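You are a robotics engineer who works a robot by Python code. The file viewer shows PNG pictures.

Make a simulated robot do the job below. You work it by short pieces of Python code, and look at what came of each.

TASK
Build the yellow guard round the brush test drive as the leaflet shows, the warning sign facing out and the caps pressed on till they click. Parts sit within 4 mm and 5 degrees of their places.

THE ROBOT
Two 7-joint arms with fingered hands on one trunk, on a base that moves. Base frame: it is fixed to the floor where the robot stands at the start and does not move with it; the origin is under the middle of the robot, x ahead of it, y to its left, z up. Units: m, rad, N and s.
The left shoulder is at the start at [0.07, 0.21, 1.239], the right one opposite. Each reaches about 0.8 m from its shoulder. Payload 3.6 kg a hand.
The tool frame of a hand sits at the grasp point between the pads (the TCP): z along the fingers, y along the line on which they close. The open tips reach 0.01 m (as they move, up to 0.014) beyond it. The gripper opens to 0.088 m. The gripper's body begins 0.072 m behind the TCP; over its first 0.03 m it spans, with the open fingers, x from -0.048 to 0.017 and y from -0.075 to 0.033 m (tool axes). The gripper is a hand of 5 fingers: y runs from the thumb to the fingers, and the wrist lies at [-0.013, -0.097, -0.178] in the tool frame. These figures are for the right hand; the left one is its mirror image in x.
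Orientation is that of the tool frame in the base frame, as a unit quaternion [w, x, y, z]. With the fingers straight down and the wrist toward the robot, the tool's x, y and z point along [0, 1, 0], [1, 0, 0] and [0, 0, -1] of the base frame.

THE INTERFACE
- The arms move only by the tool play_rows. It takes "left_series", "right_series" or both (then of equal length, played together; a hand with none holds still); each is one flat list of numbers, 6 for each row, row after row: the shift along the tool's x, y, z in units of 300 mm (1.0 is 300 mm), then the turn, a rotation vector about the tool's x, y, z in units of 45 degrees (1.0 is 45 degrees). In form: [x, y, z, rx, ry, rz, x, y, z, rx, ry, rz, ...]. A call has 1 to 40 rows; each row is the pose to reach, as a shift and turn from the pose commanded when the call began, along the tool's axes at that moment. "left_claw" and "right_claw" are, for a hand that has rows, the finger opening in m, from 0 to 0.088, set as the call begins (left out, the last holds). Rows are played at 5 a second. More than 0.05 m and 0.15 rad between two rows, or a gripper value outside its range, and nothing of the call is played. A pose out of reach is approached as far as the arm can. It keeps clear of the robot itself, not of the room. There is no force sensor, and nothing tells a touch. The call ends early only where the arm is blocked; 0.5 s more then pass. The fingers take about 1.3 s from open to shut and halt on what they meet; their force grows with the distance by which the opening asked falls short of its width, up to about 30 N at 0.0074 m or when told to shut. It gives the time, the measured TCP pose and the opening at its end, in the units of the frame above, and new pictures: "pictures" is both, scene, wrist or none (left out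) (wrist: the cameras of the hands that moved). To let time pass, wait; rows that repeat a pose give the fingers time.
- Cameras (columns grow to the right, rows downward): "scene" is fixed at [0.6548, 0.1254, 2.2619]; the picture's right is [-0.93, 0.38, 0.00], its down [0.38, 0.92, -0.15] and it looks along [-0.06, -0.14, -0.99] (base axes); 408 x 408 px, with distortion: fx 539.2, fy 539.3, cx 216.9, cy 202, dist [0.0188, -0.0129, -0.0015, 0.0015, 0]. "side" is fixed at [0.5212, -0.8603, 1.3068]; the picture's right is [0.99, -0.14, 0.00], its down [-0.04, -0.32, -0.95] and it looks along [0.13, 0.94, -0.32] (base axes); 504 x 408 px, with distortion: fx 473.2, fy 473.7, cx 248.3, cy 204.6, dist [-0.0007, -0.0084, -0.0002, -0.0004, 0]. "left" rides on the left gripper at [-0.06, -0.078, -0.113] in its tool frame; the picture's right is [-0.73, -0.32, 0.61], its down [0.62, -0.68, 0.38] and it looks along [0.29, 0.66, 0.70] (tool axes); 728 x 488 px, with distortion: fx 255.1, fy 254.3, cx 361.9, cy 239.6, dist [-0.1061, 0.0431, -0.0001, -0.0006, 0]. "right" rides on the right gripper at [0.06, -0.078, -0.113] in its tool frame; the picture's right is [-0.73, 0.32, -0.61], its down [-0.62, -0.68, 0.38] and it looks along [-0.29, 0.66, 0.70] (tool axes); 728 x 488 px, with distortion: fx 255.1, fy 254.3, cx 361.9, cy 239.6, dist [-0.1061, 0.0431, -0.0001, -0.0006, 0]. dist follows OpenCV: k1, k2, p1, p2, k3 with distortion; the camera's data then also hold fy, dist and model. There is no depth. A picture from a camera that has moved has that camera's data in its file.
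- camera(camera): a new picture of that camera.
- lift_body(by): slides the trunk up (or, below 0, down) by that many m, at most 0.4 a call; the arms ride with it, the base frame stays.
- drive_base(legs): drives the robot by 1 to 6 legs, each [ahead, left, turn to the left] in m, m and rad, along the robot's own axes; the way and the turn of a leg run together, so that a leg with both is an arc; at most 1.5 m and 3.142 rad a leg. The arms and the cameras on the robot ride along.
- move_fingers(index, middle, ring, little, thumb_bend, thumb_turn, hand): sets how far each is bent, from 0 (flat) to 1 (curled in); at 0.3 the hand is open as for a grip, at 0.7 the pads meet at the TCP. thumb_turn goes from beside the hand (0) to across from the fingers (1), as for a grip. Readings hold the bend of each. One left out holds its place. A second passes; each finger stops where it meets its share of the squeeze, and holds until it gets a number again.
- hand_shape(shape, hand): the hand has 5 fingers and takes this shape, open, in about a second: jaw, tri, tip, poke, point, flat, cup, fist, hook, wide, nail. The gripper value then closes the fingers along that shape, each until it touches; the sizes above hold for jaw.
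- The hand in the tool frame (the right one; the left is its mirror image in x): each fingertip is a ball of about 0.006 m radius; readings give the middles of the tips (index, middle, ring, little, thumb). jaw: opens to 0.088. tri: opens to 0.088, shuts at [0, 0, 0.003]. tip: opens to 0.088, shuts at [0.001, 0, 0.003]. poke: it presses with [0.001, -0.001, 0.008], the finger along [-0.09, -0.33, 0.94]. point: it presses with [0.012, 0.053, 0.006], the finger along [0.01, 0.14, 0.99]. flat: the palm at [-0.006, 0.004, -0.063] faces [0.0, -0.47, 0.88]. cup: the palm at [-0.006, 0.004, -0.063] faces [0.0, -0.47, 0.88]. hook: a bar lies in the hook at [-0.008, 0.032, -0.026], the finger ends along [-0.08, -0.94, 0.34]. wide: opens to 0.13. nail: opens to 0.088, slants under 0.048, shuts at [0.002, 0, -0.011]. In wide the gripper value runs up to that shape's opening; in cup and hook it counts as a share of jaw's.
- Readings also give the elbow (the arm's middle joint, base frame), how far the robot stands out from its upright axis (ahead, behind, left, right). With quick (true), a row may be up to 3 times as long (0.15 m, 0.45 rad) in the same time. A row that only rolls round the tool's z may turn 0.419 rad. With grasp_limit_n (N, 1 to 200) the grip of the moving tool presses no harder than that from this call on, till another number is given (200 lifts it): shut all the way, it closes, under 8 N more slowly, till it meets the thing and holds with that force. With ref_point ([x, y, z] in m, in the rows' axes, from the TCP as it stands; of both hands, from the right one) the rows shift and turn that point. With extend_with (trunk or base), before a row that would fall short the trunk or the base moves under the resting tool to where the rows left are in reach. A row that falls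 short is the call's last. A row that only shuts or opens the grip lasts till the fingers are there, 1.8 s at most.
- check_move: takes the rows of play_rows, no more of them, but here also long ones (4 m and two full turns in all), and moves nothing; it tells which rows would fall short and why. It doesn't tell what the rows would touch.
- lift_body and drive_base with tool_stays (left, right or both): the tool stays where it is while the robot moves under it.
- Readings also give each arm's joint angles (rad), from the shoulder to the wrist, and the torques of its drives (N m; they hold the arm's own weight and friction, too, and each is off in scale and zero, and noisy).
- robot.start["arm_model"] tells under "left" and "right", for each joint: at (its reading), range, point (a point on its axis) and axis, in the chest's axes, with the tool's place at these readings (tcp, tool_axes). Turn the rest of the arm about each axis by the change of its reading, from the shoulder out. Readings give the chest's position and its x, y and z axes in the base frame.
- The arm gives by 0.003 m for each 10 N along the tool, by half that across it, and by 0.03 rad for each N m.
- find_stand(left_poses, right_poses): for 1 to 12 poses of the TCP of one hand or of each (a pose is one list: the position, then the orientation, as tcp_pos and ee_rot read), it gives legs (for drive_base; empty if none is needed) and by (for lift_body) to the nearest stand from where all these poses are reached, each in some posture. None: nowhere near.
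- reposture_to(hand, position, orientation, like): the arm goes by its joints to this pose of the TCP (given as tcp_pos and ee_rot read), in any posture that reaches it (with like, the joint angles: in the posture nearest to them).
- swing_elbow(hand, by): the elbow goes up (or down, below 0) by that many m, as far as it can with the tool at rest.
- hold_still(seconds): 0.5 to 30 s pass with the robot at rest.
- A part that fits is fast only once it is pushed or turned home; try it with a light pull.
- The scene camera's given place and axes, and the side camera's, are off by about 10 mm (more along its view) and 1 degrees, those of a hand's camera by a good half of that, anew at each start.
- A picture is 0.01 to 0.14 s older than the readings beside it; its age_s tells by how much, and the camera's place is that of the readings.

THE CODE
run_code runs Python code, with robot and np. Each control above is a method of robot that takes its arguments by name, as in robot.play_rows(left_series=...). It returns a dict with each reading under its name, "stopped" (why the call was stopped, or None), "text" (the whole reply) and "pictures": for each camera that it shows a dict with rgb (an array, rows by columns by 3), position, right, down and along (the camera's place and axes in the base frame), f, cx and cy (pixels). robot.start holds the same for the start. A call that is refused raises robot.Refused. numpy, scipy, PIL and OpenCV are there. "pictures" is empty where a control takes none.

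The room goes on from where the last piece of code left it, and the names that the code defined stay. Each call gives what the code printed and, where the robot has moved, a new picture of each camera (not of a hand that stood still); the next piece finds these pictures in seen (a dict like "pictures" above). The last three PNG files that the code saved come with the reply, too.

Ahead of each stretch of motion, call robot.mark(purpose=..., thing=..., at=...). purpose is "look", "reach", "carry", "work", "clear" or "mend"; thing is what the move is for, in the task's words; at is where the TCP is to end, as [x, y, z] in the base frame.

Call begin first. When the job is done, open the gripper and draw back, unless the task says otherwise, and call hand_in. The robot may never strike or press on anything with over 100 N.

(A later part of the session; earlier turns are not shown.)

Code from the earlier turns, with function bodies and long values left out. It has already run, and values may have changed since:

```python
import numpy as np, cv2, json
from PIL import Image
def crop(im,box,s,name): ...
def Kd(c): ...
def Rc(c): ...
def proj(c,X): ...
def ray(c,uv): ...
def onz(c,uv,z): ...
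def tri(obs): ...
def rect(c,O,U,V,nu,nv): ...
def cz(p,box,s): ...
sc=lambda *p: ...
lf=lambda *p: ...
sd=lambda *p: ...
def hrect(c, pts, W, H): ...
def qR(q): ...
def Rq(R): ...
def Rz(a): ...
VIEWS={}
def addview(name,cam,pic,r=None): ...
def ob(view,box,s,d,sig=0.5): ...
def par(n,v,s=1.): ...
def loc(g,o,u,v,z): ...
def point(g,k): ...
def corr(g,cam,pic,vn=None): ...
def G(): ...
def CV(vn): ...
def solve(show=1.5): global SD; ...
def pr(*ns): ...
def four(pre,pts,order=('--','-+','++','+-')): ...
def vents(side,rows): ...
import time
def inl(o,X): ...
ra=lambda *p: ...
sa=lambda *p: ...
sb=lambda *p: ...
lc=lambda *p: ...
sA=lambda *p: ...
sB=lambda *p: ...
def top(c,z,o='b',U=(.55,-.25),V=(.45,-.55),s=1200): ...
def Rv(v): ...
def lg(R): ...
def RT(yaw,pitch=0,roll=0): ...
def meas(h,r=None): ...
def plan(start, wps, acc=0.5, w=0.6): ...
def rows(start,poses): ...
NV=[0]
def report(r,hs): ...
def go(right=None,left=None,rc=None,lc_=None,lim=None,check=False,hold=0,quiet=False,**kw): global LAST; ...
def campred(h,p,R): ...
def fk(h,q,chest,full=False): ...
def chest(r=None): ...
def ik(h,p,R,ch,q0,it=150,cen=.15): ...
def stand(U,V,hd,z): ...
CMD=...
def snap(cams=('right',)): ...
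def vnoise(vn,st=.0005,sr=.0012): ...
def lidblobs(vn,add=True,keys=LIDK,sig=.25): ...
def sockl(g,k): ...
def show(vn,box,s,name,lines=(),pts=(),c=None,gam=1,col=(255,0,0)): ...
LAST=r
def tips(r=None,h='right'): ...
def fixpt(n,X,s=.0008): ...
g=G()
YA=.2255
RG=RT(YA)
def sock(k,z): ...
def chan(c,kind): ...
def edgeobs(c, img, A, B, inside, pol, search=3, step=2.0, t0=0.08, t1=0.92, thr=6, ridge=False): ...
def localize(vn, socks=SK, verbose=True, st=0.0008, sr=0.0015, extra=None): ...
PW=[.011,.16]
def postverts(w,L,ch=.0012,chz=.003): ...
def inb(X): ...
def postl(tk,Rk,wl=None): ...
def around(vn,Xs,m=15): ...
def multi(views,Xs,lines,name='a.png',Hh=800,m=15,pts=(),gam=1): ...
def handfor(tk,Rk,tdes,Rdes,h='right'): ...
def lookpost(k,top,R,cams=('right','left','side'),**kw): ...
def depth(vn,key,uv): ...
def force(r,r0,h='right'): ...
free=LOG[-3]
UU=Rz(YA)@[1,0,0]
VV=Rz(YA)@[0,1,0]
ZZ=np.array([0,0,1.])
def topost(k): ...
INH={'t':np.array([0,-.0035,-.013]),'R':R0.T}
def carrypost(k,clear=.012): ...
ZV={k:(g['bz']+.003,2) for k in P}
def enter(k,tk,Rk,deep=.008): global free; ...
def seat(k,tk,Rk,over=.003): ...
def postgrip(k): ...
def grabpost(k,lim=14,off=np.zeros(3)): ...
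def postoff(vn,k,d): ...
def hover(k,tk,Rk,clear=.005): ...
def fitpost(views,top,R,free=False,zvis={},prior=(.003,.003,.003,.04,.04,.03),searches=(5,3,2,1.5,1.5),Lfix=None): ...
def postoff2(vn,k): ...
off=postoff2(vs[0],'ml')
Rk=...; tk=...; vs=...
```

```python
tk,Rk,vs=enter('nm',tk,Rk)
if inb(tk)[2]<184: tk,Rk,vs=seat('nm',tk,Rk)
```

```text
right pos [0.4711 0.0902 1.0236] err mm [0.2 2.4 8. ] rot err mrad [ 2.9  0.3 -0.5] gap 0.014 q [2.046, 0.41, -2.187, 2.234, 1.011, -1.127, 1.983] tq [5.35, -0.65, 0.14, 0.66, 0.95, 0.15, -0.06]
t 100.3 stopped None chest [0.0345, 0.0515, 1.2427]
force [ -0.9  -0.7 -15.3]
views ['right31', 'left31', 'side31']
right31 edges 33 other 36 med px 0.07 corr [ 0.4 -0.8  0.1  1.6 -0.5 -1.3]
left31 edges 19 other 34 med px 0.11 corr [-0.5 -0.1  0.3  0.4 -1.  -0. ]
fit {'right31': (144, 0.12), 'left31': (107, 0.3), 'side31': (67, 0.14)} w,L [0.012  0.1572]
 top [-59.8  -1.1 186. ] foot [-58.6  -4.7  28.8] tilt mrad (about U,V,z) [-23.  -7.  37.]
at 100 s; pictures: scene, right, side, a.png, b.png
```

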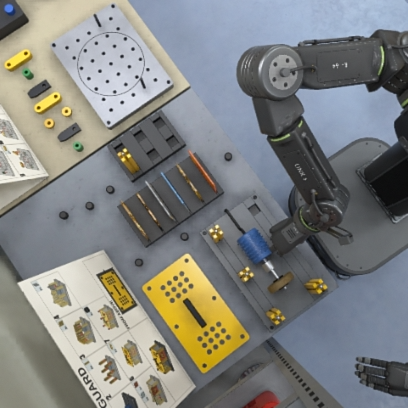

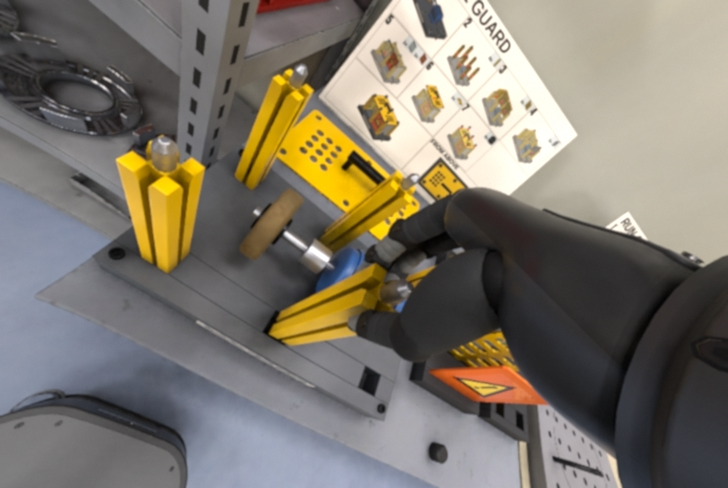

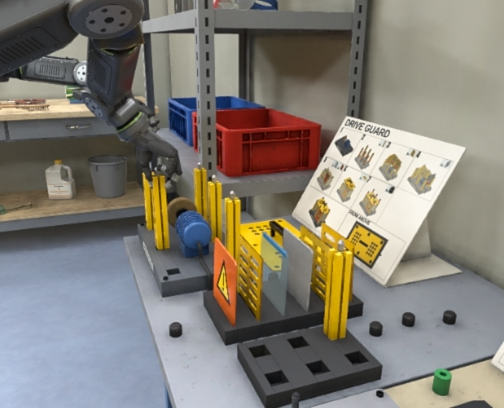

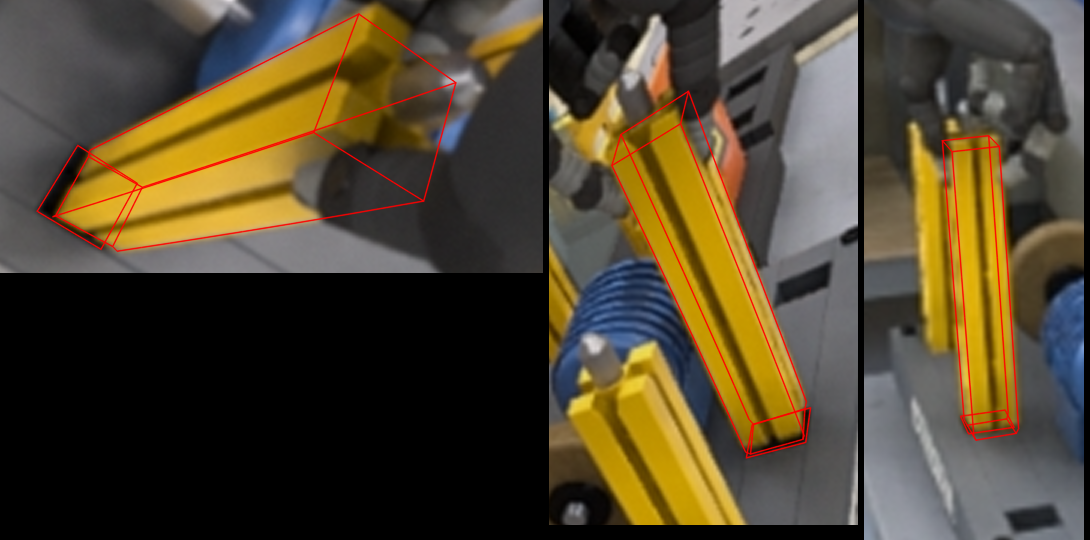

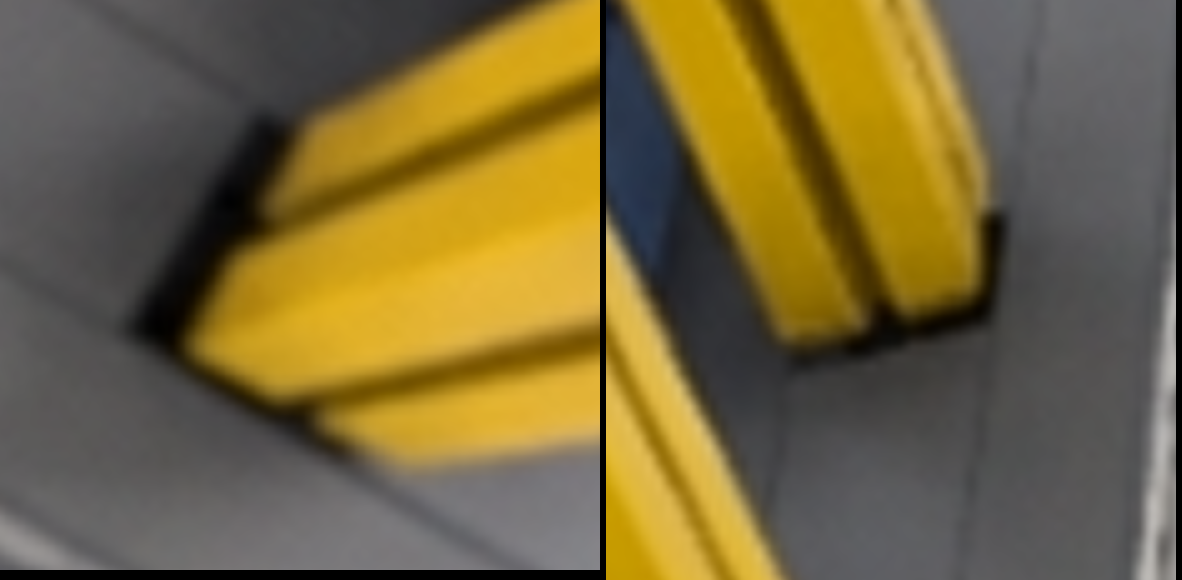

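```python
tk,Rk,wl=fitpost(vs,sock('nm',g['bz']+PW[1])-.001*VV,Rk,prior=(.003,.003,.0003,.04,.04,.03))
robot.mark(purpose='mend',thing='post',at=(CMD['right'][0]+ZZ*.011).tolist())
p,R=CMD['right']; pu=p+ZZ*.0105; CMDs=CMD['right']; CMD['right']=(p+ZZ*.008,R)
pn,Rn=handfor(tk,Rk,sock('nm',g['bz']+.003+PW[1]),Rz(YA)); CMD['right']=CMDs
r=go(right=[(pu,R,.025),(pn,Rn,.015)]); print(force(r,free))
tk,Rk,vs=lookpost('nm',sock('nm',g['bz']+.003+PW[1]),Rz(YA))
```

```text
fit {'right31': (146, 0.12), 'left31': (109, 0.35), 'side31': (71, 0.13)} w,L [0.012  0.1572]
 top [-60.   -0.9 189. ] foot [-58.6  -4.7  31.8] tilt mrad (about U,V,z) [-24.  -8.  38.]
right pos [0.471  0.0893 1.0279] err mm [0.5 0.5 1.6] rot err mrad [ 0.5 -1.2  3.3] gap 0.014 q [2.049, 0.422, -2.171, 2.239, 1.03, -1.14, 2.007] tq [11.75, -0.34, 4.46, -0.88, -0.4, -0.16, 0.15]
t 101.3 stopped None chest [0.0375, 0.0503, 1.2418]
[-0.6 -0.   0.6]
views ['right32', 'left32', 'side32']
right32 edges 28 other 36 med px 0.08 corr [-0.8  0.4 -0.5  0.3 -1.9 -0.6]
left32 edges 22 other 34 med px 0.10 corr [ 0.5  0.3 -0.2 -0.1  0.7  0.1]
fit {'right32': (147, 0.12), 'left32': (108, 0.36), 'side32': (72, 0.19)} w,L [0.012  0.1572]
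 top [-59.9  -1.8 192.6] foot [-61.2  -2.5  35.4] tilt mrad (about U,V,z) [-4.  8. 22.]
at 101 s; pictures: scene, right, side, a.png, b.png
```

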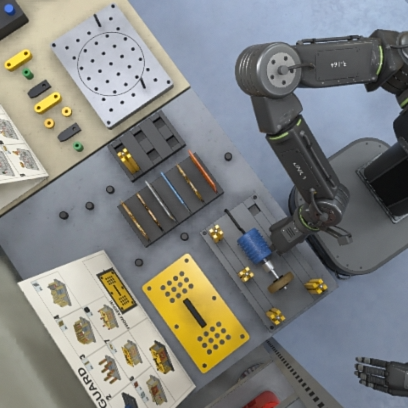

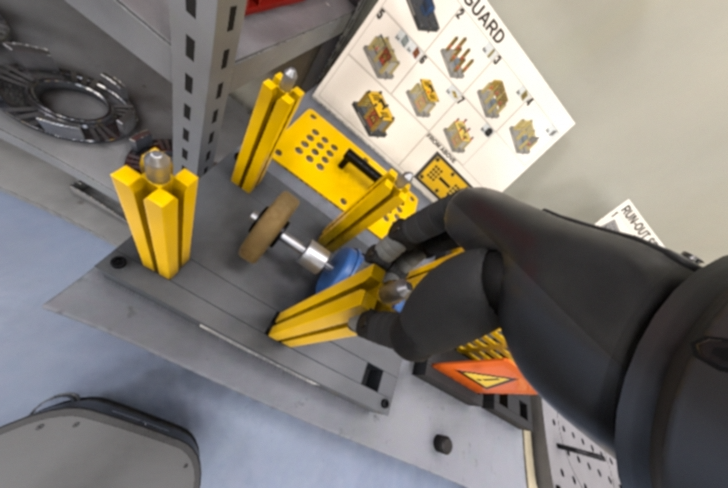

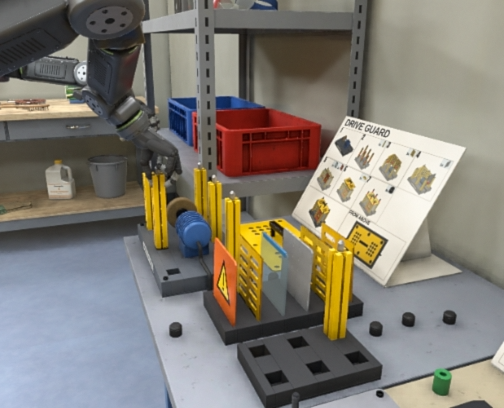

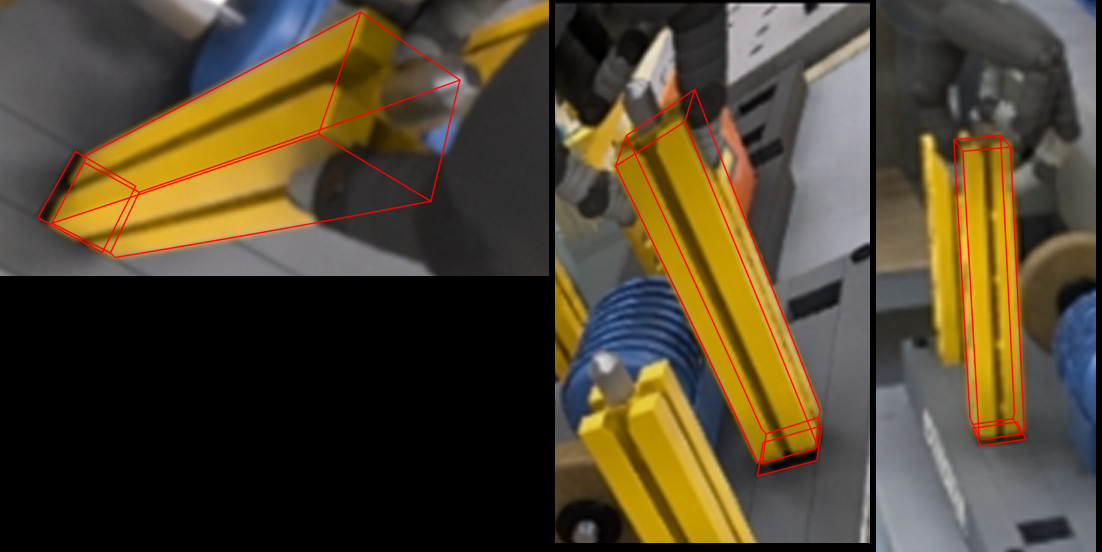

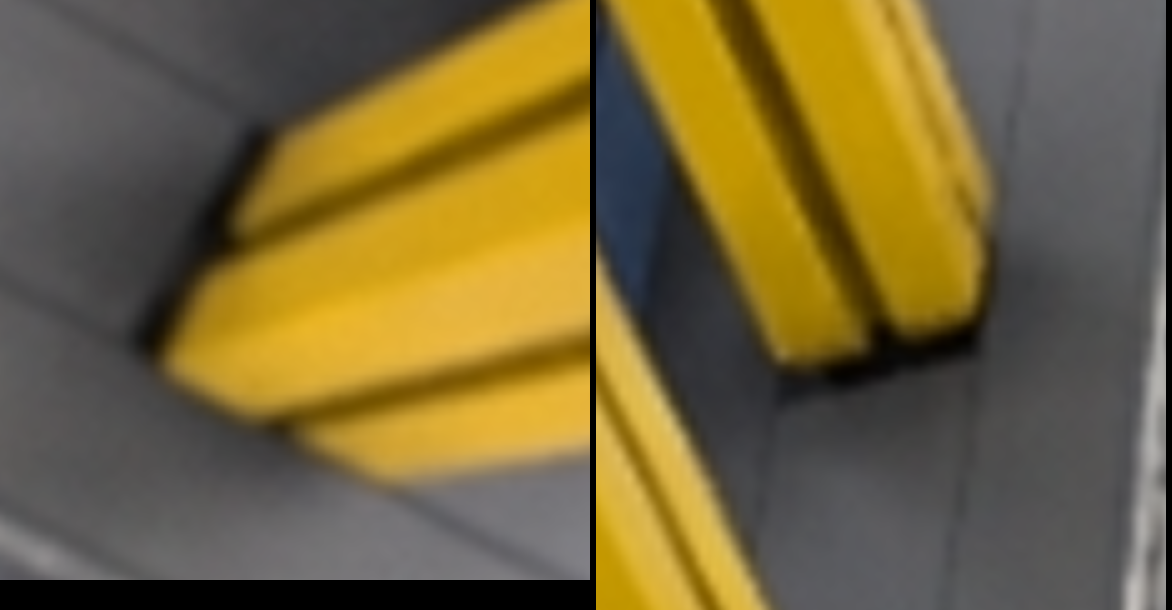

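```python
def footerr(k,tk,Rk): 
    e=tk+Rk@[0,0,-PW[1]]-sock(k,g['bz']); return e
def shift(d,v=.015):
    p,R=CMD['right']; return go(right=[(p+d,R,v)])
e=footerr('nm',tk,Rk); shift(-e+ZZ*.003)
tk,Rk,vs=lookpost('nm',sock('nm',g['bz']+.003+PW[1]),Rk)
def down(k,tk,Rk):
    global free
    free=LAST; e=footerr(k,tk,Rk); p,R=CMD['right']
    r=go(right=[(p-np.r_[.6*e[:2],.001],R,.012),(p-np.r_[.6*e[:2],e[2]+.007],R,.015)]); print('force',force(r,free))
    return lookpost(k,sock(k,g['bz']-.007+PW[1]),Rz(YA),zvis=ZV)
if np.linalg.norm(footerr('nm',tk,Rk)[:2])<.0014:
    robot.mark(purpose='carry',thing='post',at=sock('nm',1.0).tolist())
    tk,Rk,vs=down('nm',tk,Rk)
    if inb(tk)[2]<184.5 and force(LAST,free)[2]>-6: tk,Rk,vs=seat('nm',tk,Rk)
```

```text
right pos [0.4716 0.0914 1.0252] err mm [ 0.5 -0.1 -0.1] rot err mrad [ 0.5 -1.2  3.3] gap 0.014 q [2.044, 0.414, -2.168, 2.232, 1.031, -1.141, 2.009] tq [11.45, -0.44, 4.36, -1.0, -0.49, -0.09, 0.13]
t 102.1 stopped None chest [0.0377, 0.0505, 1.2419]
views ['right33', 'left33', 'side33']
right33 edges 24 other 38 med px 0.06 corr [-0.   0.2 -0.  -0.4  0.1  0.2]
left33 edges 16 other 36 med px 0.10 corr [ 0.4  0.2 -0.1 -0.1  0.8  0.1]
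fit {'right33': (147, 0.11), 'left33': (108, 0.31), 'side33': (67, 0.21)} w,L [0.012  0.1572]
 top [-58.7   1.6 192. ] foot [-60.1   0.7  34.8] tilt mrad (about U,V,z) [-5.  9. 19.]
right pos [0.471  0.091  1.0212] err mm [-0.2 -0.1  6.2] rot err mrad [1.8 0.4 3.3] gap 0.014 q [2.04, 0.405, -2.183, 2.225, 1.019, -1.127, 2.021] tq [5.35, -1.62, 0.87, 0.45, 0.86, 0.51, 0.01]
t 103.3 stopped None chest [0.0342, 0.0505, 1.2425]
force [ -0.7   1.1 -15.1]
views ['right34', 'left34', 'side34']
right34 edges 22 other 38 med px 0.06 corr [-0.2  0.  -0.4 -0.1 -0.2  0.1]
left34 edges 16 other 36 med px 0.08 corr [ 0.3 -0.2  0.4  0.6 -0.3  0.9]
fit {'right34': (143, 0.12), 'left34': (108, 0.28), 'side34': (68, 0.13)} w,L [0.012  0.1572]
 top [-60.    1.  186.5] foot [-59.8   3.   29.3] tilt mrad (about U,V,z) [13. -1. -9.]
at 103 s; pictures: scene, right, side, a.png, b.png
```

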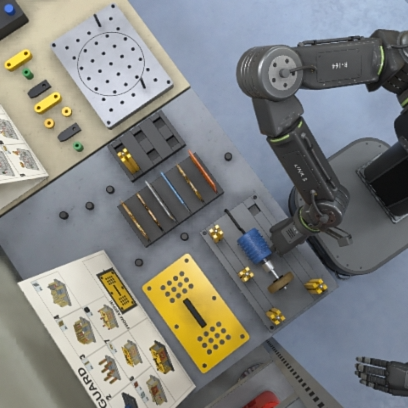

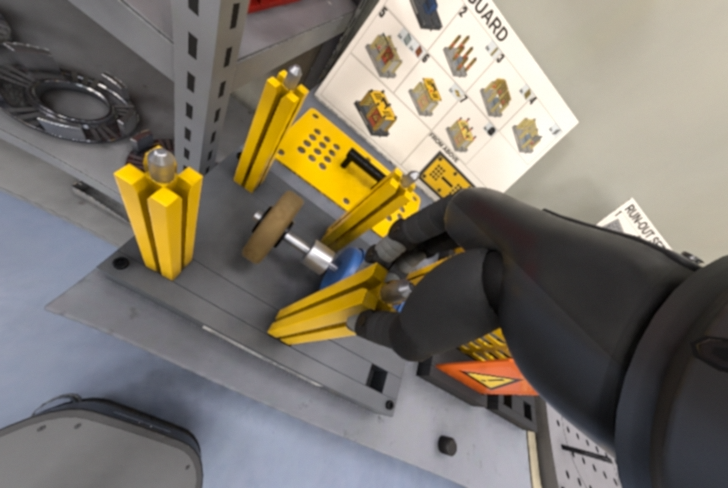

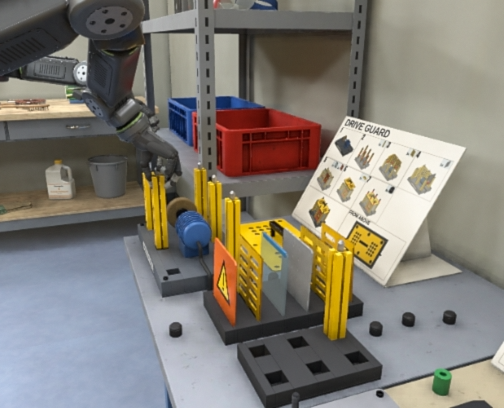

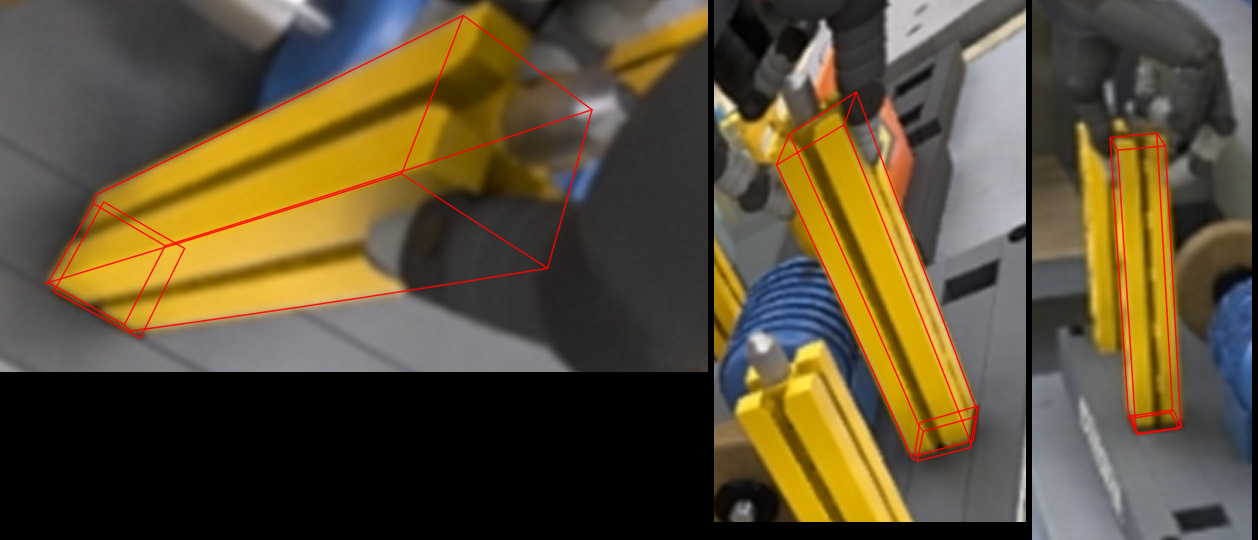

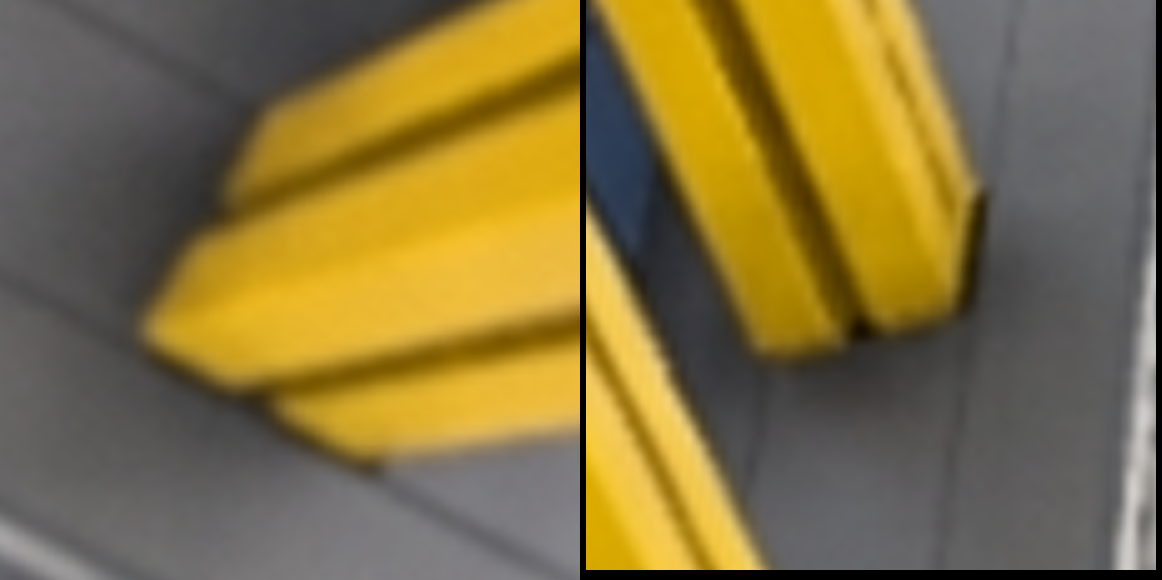

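```python
import io,contextlib
def handpose(vn):
    V=VIEWS[vn]; g=G(); c0=corr(g,V['cam'],V['pic']); c1=CV(vn); D=Rc(c1)@Rc(c0).T
    return c1['position']+D@(V['p']-c0['position']),D@V['R']
for n,z in [(30,.201),(31,.189),(32,.1926),(33,.192),(34,.189)]:
    with contextlib.redirect_stdout(io.StringIO()):
        t_,R_,wl=fitpost([f'right{n}',f'left{n}',f'side{n}'],sock('nm',g['tz']+z),Rz(YA),prior=(.003,.003,.0005,.04,.04,.03),searches=(8,5,3,2,1.5,1.5))
    p,R=handpose(f'right{n}'); f=t_+R_@[0,0,-PW[1]]
    print(n,'foot',inb(f),'hand',inb(p),np.round(Rz(-YA)@lg(R@RG.T)*1e3),'in hand top',np.round(R.T@(t_-p)*1e3,1),'foot',np.round(R.T@(f-p)*1e3,1))
ims=[show(f'right{n}',(255,305,305,355),8,None) for n in(30,31,32,33,34)]; ims2=[show(f'left{n}',(525,120,575,170),8,None) for n in(30,31,32,33,34)]
Image.fromarray(np.vstack([np.hstack(ims),np.hstack(ims2)])).save('a.png')
a=show('left6',(500,180,560,240),12,None); b=show('side30',(150,225,190,265),18,None); Image.fromarray(np.hstack([a,b])).save('b.png')
```

```text
30 foot [-56.2   1.7  44. ] hand [-53.3   2.7 183.5] [ 4.  7. -0.] in hand top [  1.   -8.6 -17.5] foot [ -1.5  -2.  139.5]
31 foot [-58.6  -4.6  32.3] hand [-51.7  -0.9 172.4] [ 15.  35. -14.] in hand top [  0.1  -8.8 -16.8] foot [ -5.9  -2.  140.1]
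32 foot [-61.2  -2.5  35.4] hand [-53.8  -1.3 175.9] [ 39.  44. -49.] in hand top [ -0.1  -6.8 -16.5] foot [ -6.8  -1.1 140.5]
33 foot [-60.1   0.7  34.8] hand [-52.1  -0.3 173.5] [ 37.  43. -50.] in hand top [  2.2  -7.5 -18.2] foot [ -4.4  -1.9 138.8]
34 foot [-59.7   2.9  32.5] hand [-53.   -0.2 169.7] [ 39.  44. -50.] in hand top [  1.7  -8.1 -19.6] foot [ -2.5  -0.7 137.3]
at 103 s; pictures: a.png, b.png
```

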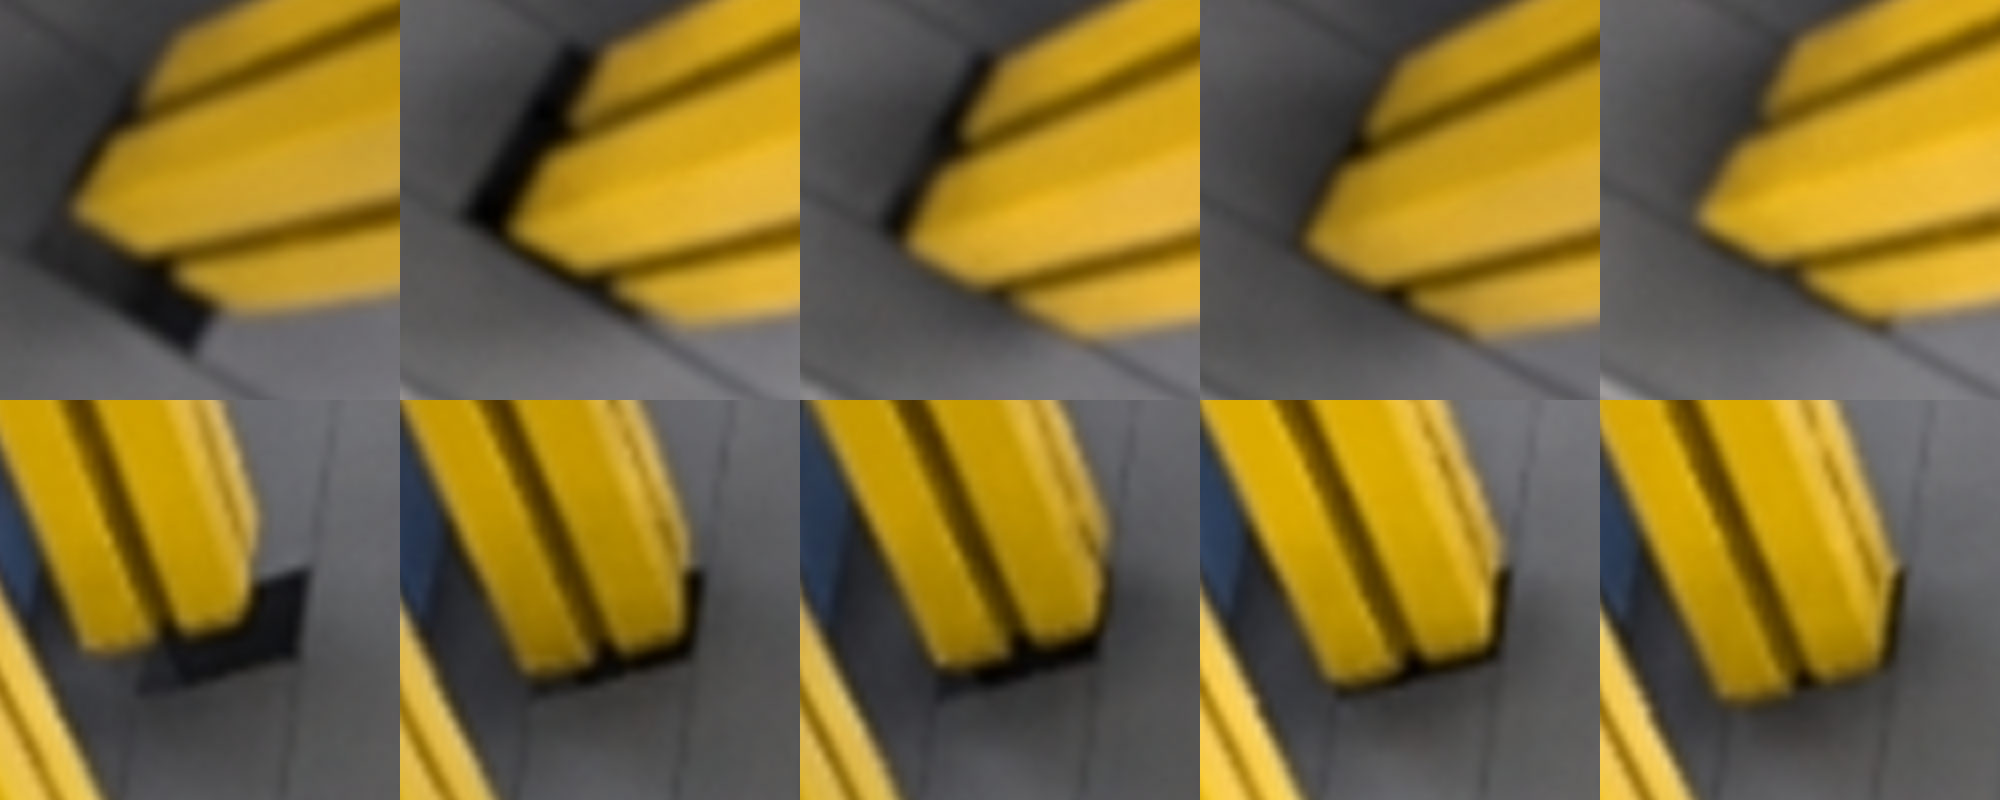

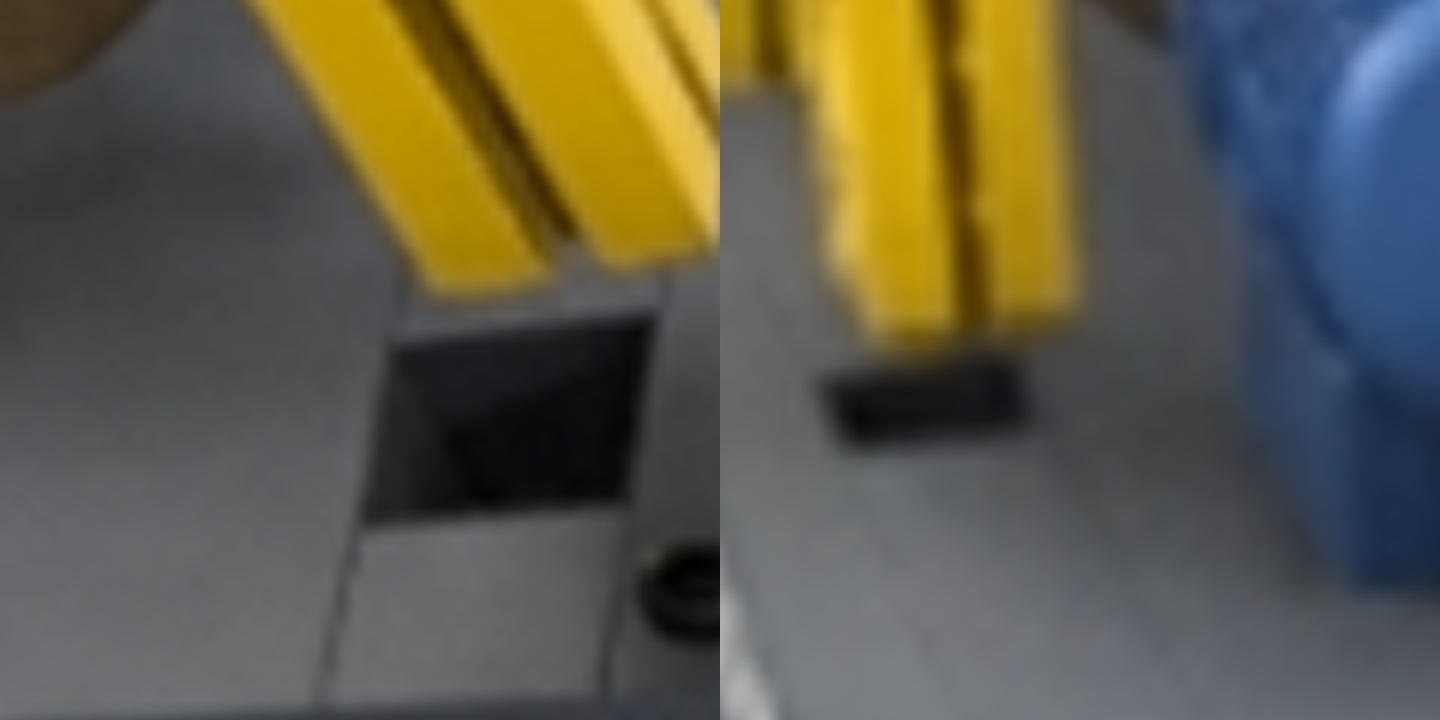

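```python
HE={}
for h in('left','right'):
    V=VIEWS[h+'0']; HE[h]=(V['R'].T@(V['pic']['position']-V['p']),V['R'].T@Rc(V['pic']))
def frompic(h,pic):
    R=Rc(pic)@HE[h][1].T; return np.array(pic['position'])-R@HE[h][0],R
for n in(30,32,33,34):
    V=VIEWS[f'right{n}']; p,R=frompic('right',V['pic']); print(n,'picture pose - reading at end of move',np.round((p-V['p'])*1e3,1),np.round(lg(R@V['R'].T)*1e3,1))
def snap(cams=('right',)):
    time.sleep(.6); NV[0]+=1; out=[]
    for cam in cams:
        r=robot.camera(camera=cam); n=f'{cam}{NV[0]}'; pic=r['pictures'][cam]; addview(n,cam,pic); out.append(n)
        if cam in HE: VIEWS[n]['p'],VIEWS[n]['R']=frompic(cam,pic)
    print('views',out); return out
p,R=CMD['right']
robot.mark(purpose='mend',thing='post',at=(p+ZZ*.008).tolist())
r=go(right=[(p+ZZ*.007,R,.02),(p+ZZ*.008-.0026*VV,R,.01)]); print(force(r,free))
tk,Rk,vs=lookpost('nm',sock('nm',g['bz']+.002+PW[1]),Rz(YA))
```

```text
30 picture pose - reading at end of move [-1.3  0.   1.3] [-3.4 -3.2 -0.2]
32 picture pose - reading at end of move [ 0.8 -0.1 -1.2] [-1.5  0.1 -0.4]
33 picture pose - reading at end of move [-0.2  1.9  0.7] [-1.6  2.5 -0.6]
34 picture pose - reading at end of move [-0.1  1.1  0.5] [ 0.7  0.3 -0.5]
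right pos [0.4726 0.0881 1.0231] err mm [ 0.8 -0.4  0.1] rot err mrad [ 0.4 -1.1  0.5] gap 0.0139 q [2.047, 0.415, -2.182, 2.238, 1.021, -1.133, 2.018] tq [12.23, 0.18, 4.32, -0.69, -0.42, -0.16, 0.12]
t 104.4 stopped None chest [0.037, 0.0509, 1.2412]
[-1.2 -1.   2. ]
views ['right35', 'left35', 'side35']
right35 edges 22 other 36 med px 0.06 corr [-1.  -0.   0.3 -0.3 -1.5  0.3]
left35 edges 16 other 32 med px 0.13 corr [-0.2  0.4 -0.3 -0.4 -0.  -0. ]
fit {'right35': (148, 0.13), 'left35': (109, 0.34), 'side35': (68, 0.19)} w,L [0.012  0.1572]
 top [-59.9  -0.8 190.6] foot [-60.4  -0.1  33.4] tilt mrad (about U,V,z) [  5.   3. -23.]
at 104 s; pictures: scene, side, a.png, b.png
```

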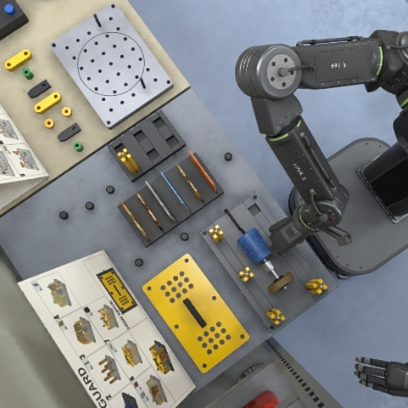

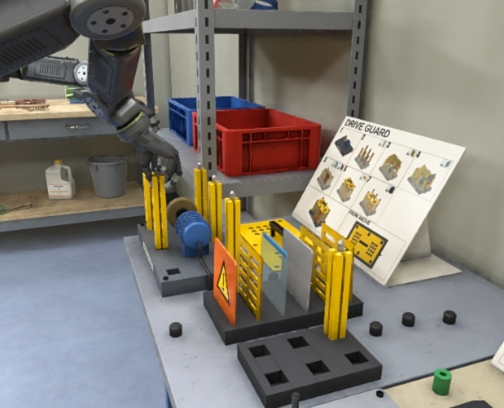

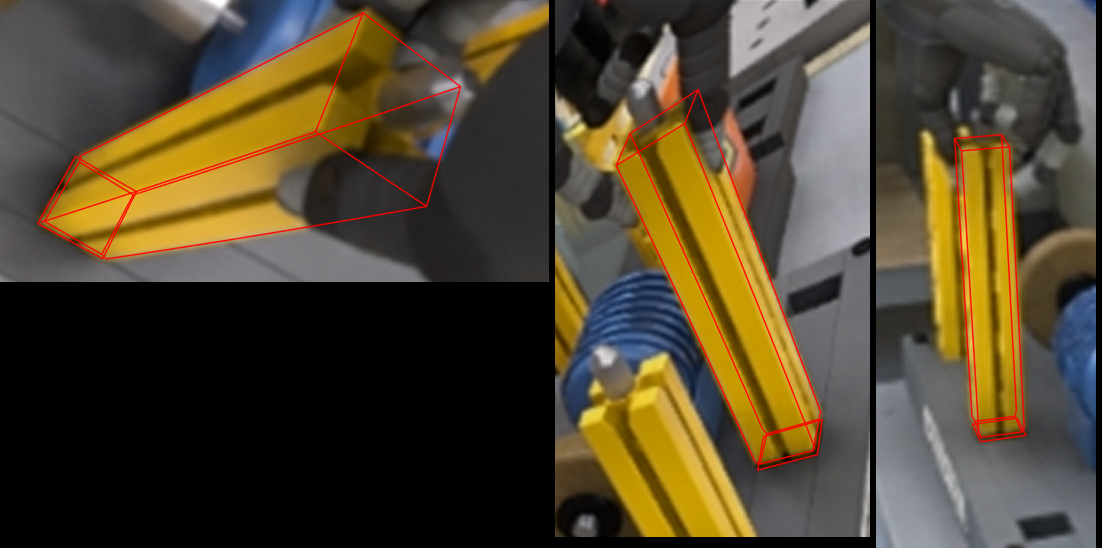

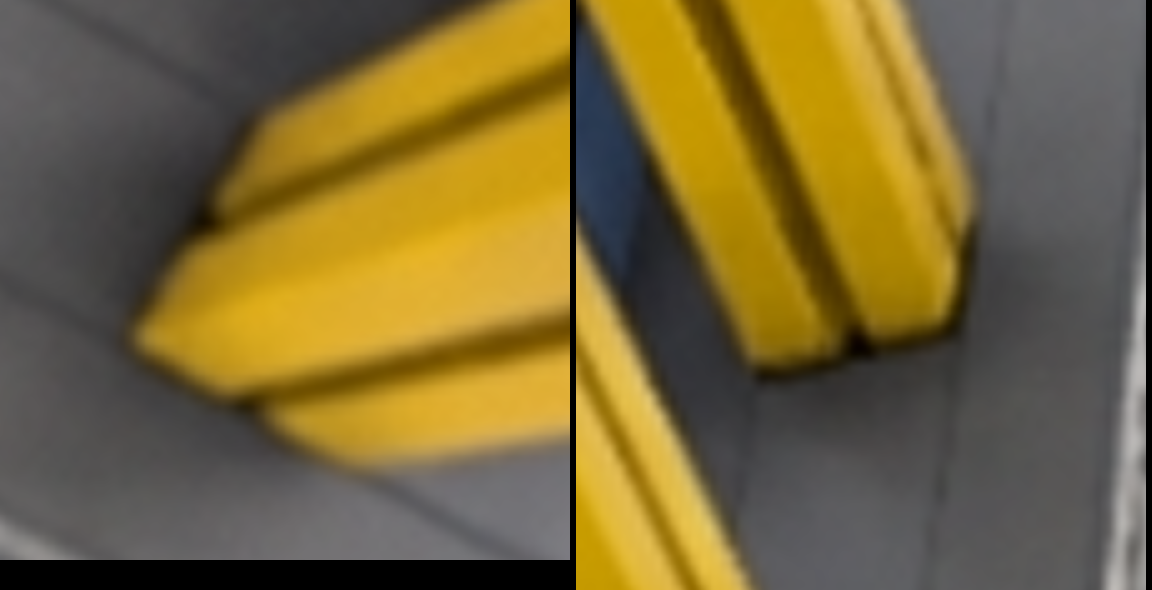

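```python
robot.mark(purpose='carry',thing='post',at=sock('nm',1.0).tolist())
free=LAST; p,R=CMD['right']
r=go(right=[(p-ZZ*.0065+.0002*UU,R,.008)]); print('force',force(r,free))
tk,Rk,vs=lookpost('nm',sock('nm',g['bz']-.0045+PW[1]),Rz(YA),zvis=ZV)
if inb(tk)[2]<186 and force(LAST,free)[2]>-5: tk,Rk,vs=seat('nm',tk,Rk)
```

```text
right pos [0.4729 0.0886 1.0169] err mm [0.9 0.  0.4] rot err mrad [ 0.4 -1.1  0.5] gap 0.014 q [2.028, 0.414, -2.19, 2.231, 0.998, -1.131, 2.025] tq [11.45, -0.53, 4.17, -0.98, -0.54, -0.18, 0.15]
t 105.8 stopped None chest [0.037, 0.0509, 1.2412]
force [ 1.5  0.7 -2.2]
views ['right36', 'left36', 'side36']
right36 edges 22 other 36 med px 0.06 corr [-0.4 -0.6 -0.5  0.6 -1.1 -0.6]
left36 edges 15 other 32 med px 0.10 corr [-0.2  0.4 -0.4 -0.3 -0.1  0.1]
fit {'right36': (140, 0.11), 'left36': (107, 0.35), 'side36': (68, 0.28)} w,L [0.012  0.1572]
 top [-58.6  -1.9 180. ] foot [-59.8  -0.1  22.8] tilt mrad (about U,V,z) [12.  7.  0.]
right pos [0.4717 0.0907 0.998 ] err mm [0.9 1.  1.5] rot err mrad [ 0.5 -1.2  3.3] gap 0.014 q [1.972, 0.396, -2.206, 2.222, 0.934, -1.141, 2.065] tq [11.57, -0.41, 4.13, -0.24, -0.48, -0.17, 0.14]
t 107.3 stopped None chest [0.0371, 0.051, 1.2412]
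force [-0.2  0.3 -0.9]
right pos [0.4706 0.0911 0.9988] err mm [-0.2  1.4 -0.2] rot err mrad [ 0.4 -1.1  0.5] gap 0.0653 q [1.976, 0.396, -2.204, 2.22, 0.939, -1.14, 2.059] tq [11.29, -0.19, 3.95, -0.68, -0.32, -0.03, 0.08]
t 109.4 stopped None chest [0.0366, 0.0509, 1.2413]
force [ 0.4  0.6 -2.5] [0.0003, -0.0397, 0.0023]
views ['right37', 'left37', 'side37']
right37 edges 11 other 32 med px 0.07 corr [-0.2 -0.5  0.3  0.2 -0.3 -0.5]
left37 edges 16 other 36 med px 0.13 corr [-0.1  0.3 -0.3 -0.2  0.1  0.1]
fit {'right37': (114, 0.12), 'left37': (93, 0.25), 'side37': (55, 0.23)} w,L [0.012  0.1572]
 top [-59.6  -0.  157.4] foot [-59.9   0.6   0.2] tilt mrad (about U,V,z) [4. 2. 6.]
at 110 s; pictures: scene, right, side, a.png, b.png
```

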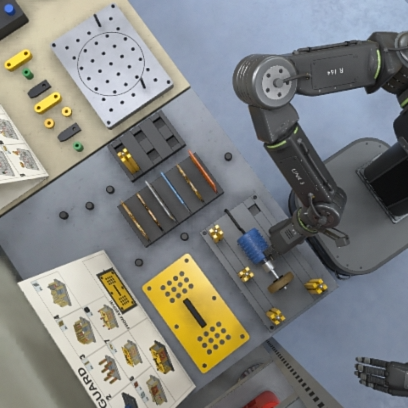

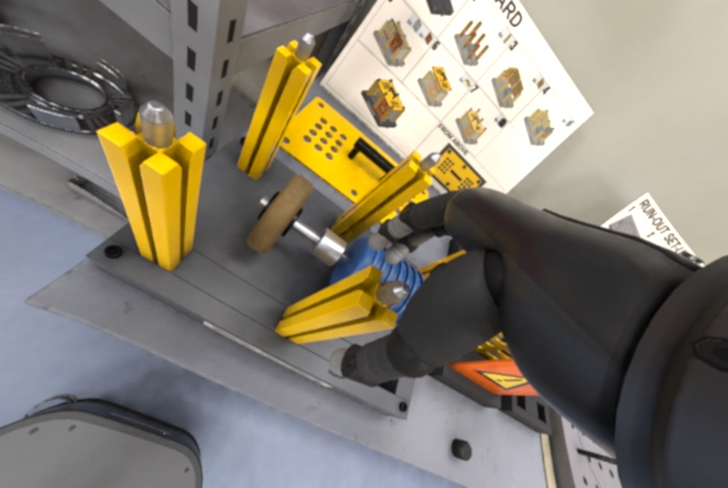

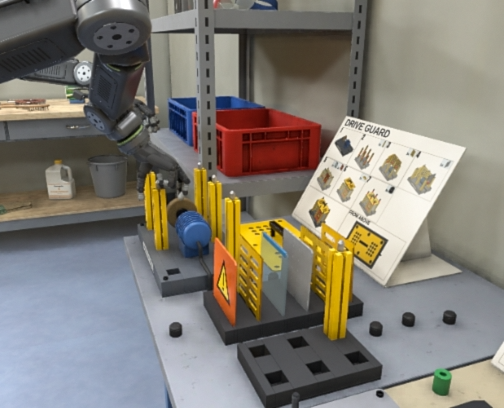

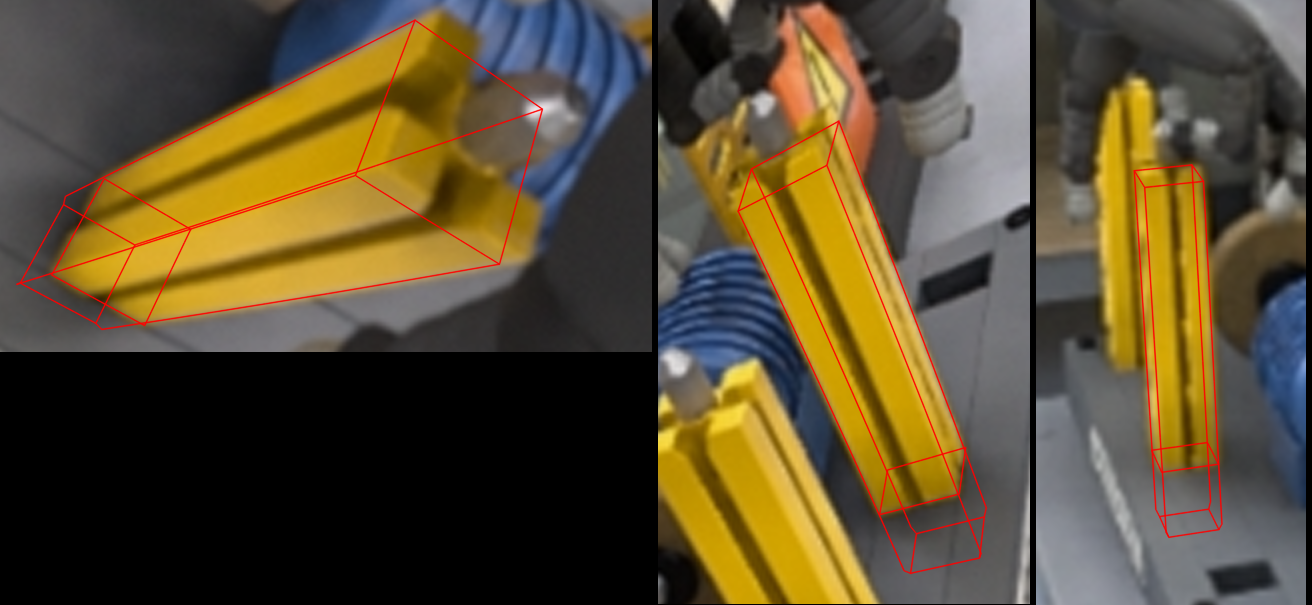

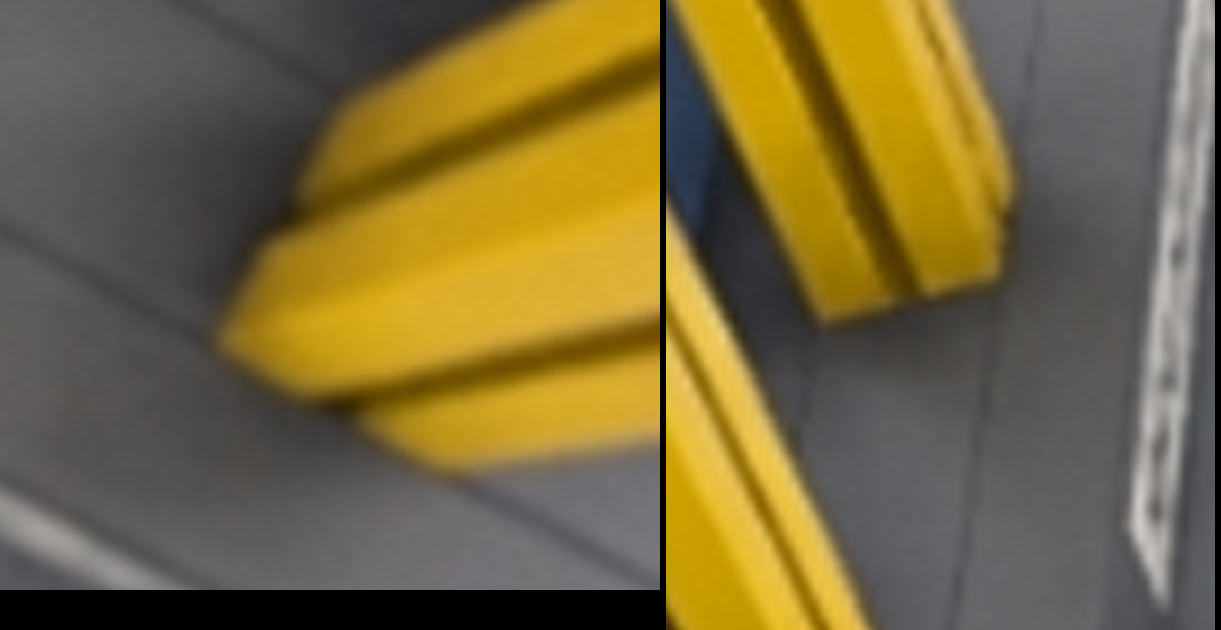

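```python
def meas_settled(h='right'):
    return frompic(h,robot.camera(camera=h)['pictures'][h])
def grabpost(k,lim=14,off=np.zeros(3)):
    pg=postgrip(k)+off; e=meas_settled()[0]-CMD['right'][0]; e[2]=0; pc=pg-.5*e
    r=go(right=[(pc+[0,0,.035],RG,.05,.01),(pc,RG,.06)],rc=.038)
    r=go(right=[(pc,RG,.02)],rc=0.,lim=lim); print(r['right_fingertips'])
    print('off target mm (U,V,z)',np.round(Rz(-YA)@(meas('right')[0]-pg)*1e3,1))
INH['t']=np.array([0,-.0065,-.016])
vs=topost('fl'); off=postoff2(vs[0],'fl')
if np.linalg.norm(off)<.004:
    grabpost('fl',off=off+.0012*UU)
    if .012<LAST['right_finger_gap']<.026: tk,Rk,vs=carrypost('nr',.010)
```

```text
right pos [ 0.7421 -0.2533  1.043 ] err mm [ 0.  -0.6  0.1] rot err mrad [4.1 1.9 2.7] gap 0.0652 q [1.84, 1.018, -2.075, 1.206, 1.721, -0.724, 0.141] tq [12.34, -2.35, 4.65, -1.18, 0.07, 0.42, 0.15]
t 113.9 stopped None chest [0.037, 0.0485, 1.2386]
views ['right38']
fit {'right38': (104, 0.05)} w,L [0.0119 0.1572]
 top [ 132.  -396.8  163.3] foot [ 132.1 -396.6    6.1] tilt mrad (about U,V,z) [ 2. -1. -4.]
post off mm [ 0.7 -0.8  0. ]
right pos [ 0.7444 -0.2529  0.9976] err mm [ 0.9  0.6 -0.3] rot err mrad [4.1 1.9 2.7] gap 0.0379 q [1.742, 0.993, -2.098, 1.173, 1.733, -0.613, 0.136] tq [12.03, -1.42, 4.45, -0.81, -0.02, 0.51, 0.14]
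t 115.4 stopped None chest [0.0363, 0.0493, 1.2426]
right pos [ 0.7441 -0.2529  0.9973] err mm [ 0.6  0.6 -0.6] rot err mrad [ 5.3  3.4 -0.1] gap 0.0163 q [1.74, 0.993, -2.098, 1.173, 1.733, -0.613, 0.136] tq [13.11, -1.76, 4.56, -1.25, 0.08, 0.52, 0.1]
t 116.9 stopped None chest [0.0362, 0.0493, 1.2426]
[[0.0072, 0.0104, 0.0026], [-0.007, 0.0115, 0.0025], [-0.0214, -0.0064, -0.0487], [-0.0301, -0.0064, -0.0529], [-0.0004, -0.0152, 0.0018]]
off target mm (U,V,z) [ 0.1  0.1 -0.6]
23 rows every row is in reach
right fingertips at the last pose, as now bent (base frame): [[0.506, -0.016, 1.031], [0.509, -0.03, 1.032], [0.495, -0.047, 1.083], [0.497, -0.056, 1.087], [0.482, -0.029, 1.032]]
right pos [ 0.4962 -0.0252  1.0355] err mm [-0.6  0.5  1.2] rot err mrad [ 2.5  3.1 -0.1] gap 0.0131 q [2.037, 0.909, -2.211, 2.386, 0.874, -1.138, 1.642] tq [9.69, -1.94, 4.43, -0.3, -0.62, 0.08, 0.16]
t 122.0 stopped None chest [0.0374, 0.0482, 1.244]
[[0.0067, 0.0101, 0.0031], [-0.0084, 0.0101, 0.0017], [-0.0221, -0.004, -0.0547], [-0.0306, -0.005, -0.0591], [0.0012, -0.0156, 0.002]]
views ['right39', 'left39', 'side39']
right39 edges 18 other 50 med px 0.09 corr [-0.2  0.3  0.4 -0.4 -0.5 -0.4]
left39 edges 13 other 36 med px 0.12 corr [ 0.1  0.6 -0.1 -0.9  0.3  0. ]
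fit {'right39': (142, 0.09), 'left39': (80, 0.25), 'side39': (76, 0.17)} w,L [0.0119 0.1572]
 top [ -61.5 -117.9  199.1] foot [ -47.1 -123.    42.7] tilt mrad (about U,V,z) [-33. -92.   9.]
at 122 s; pictures: scene, right, side, a.png, b.png
```

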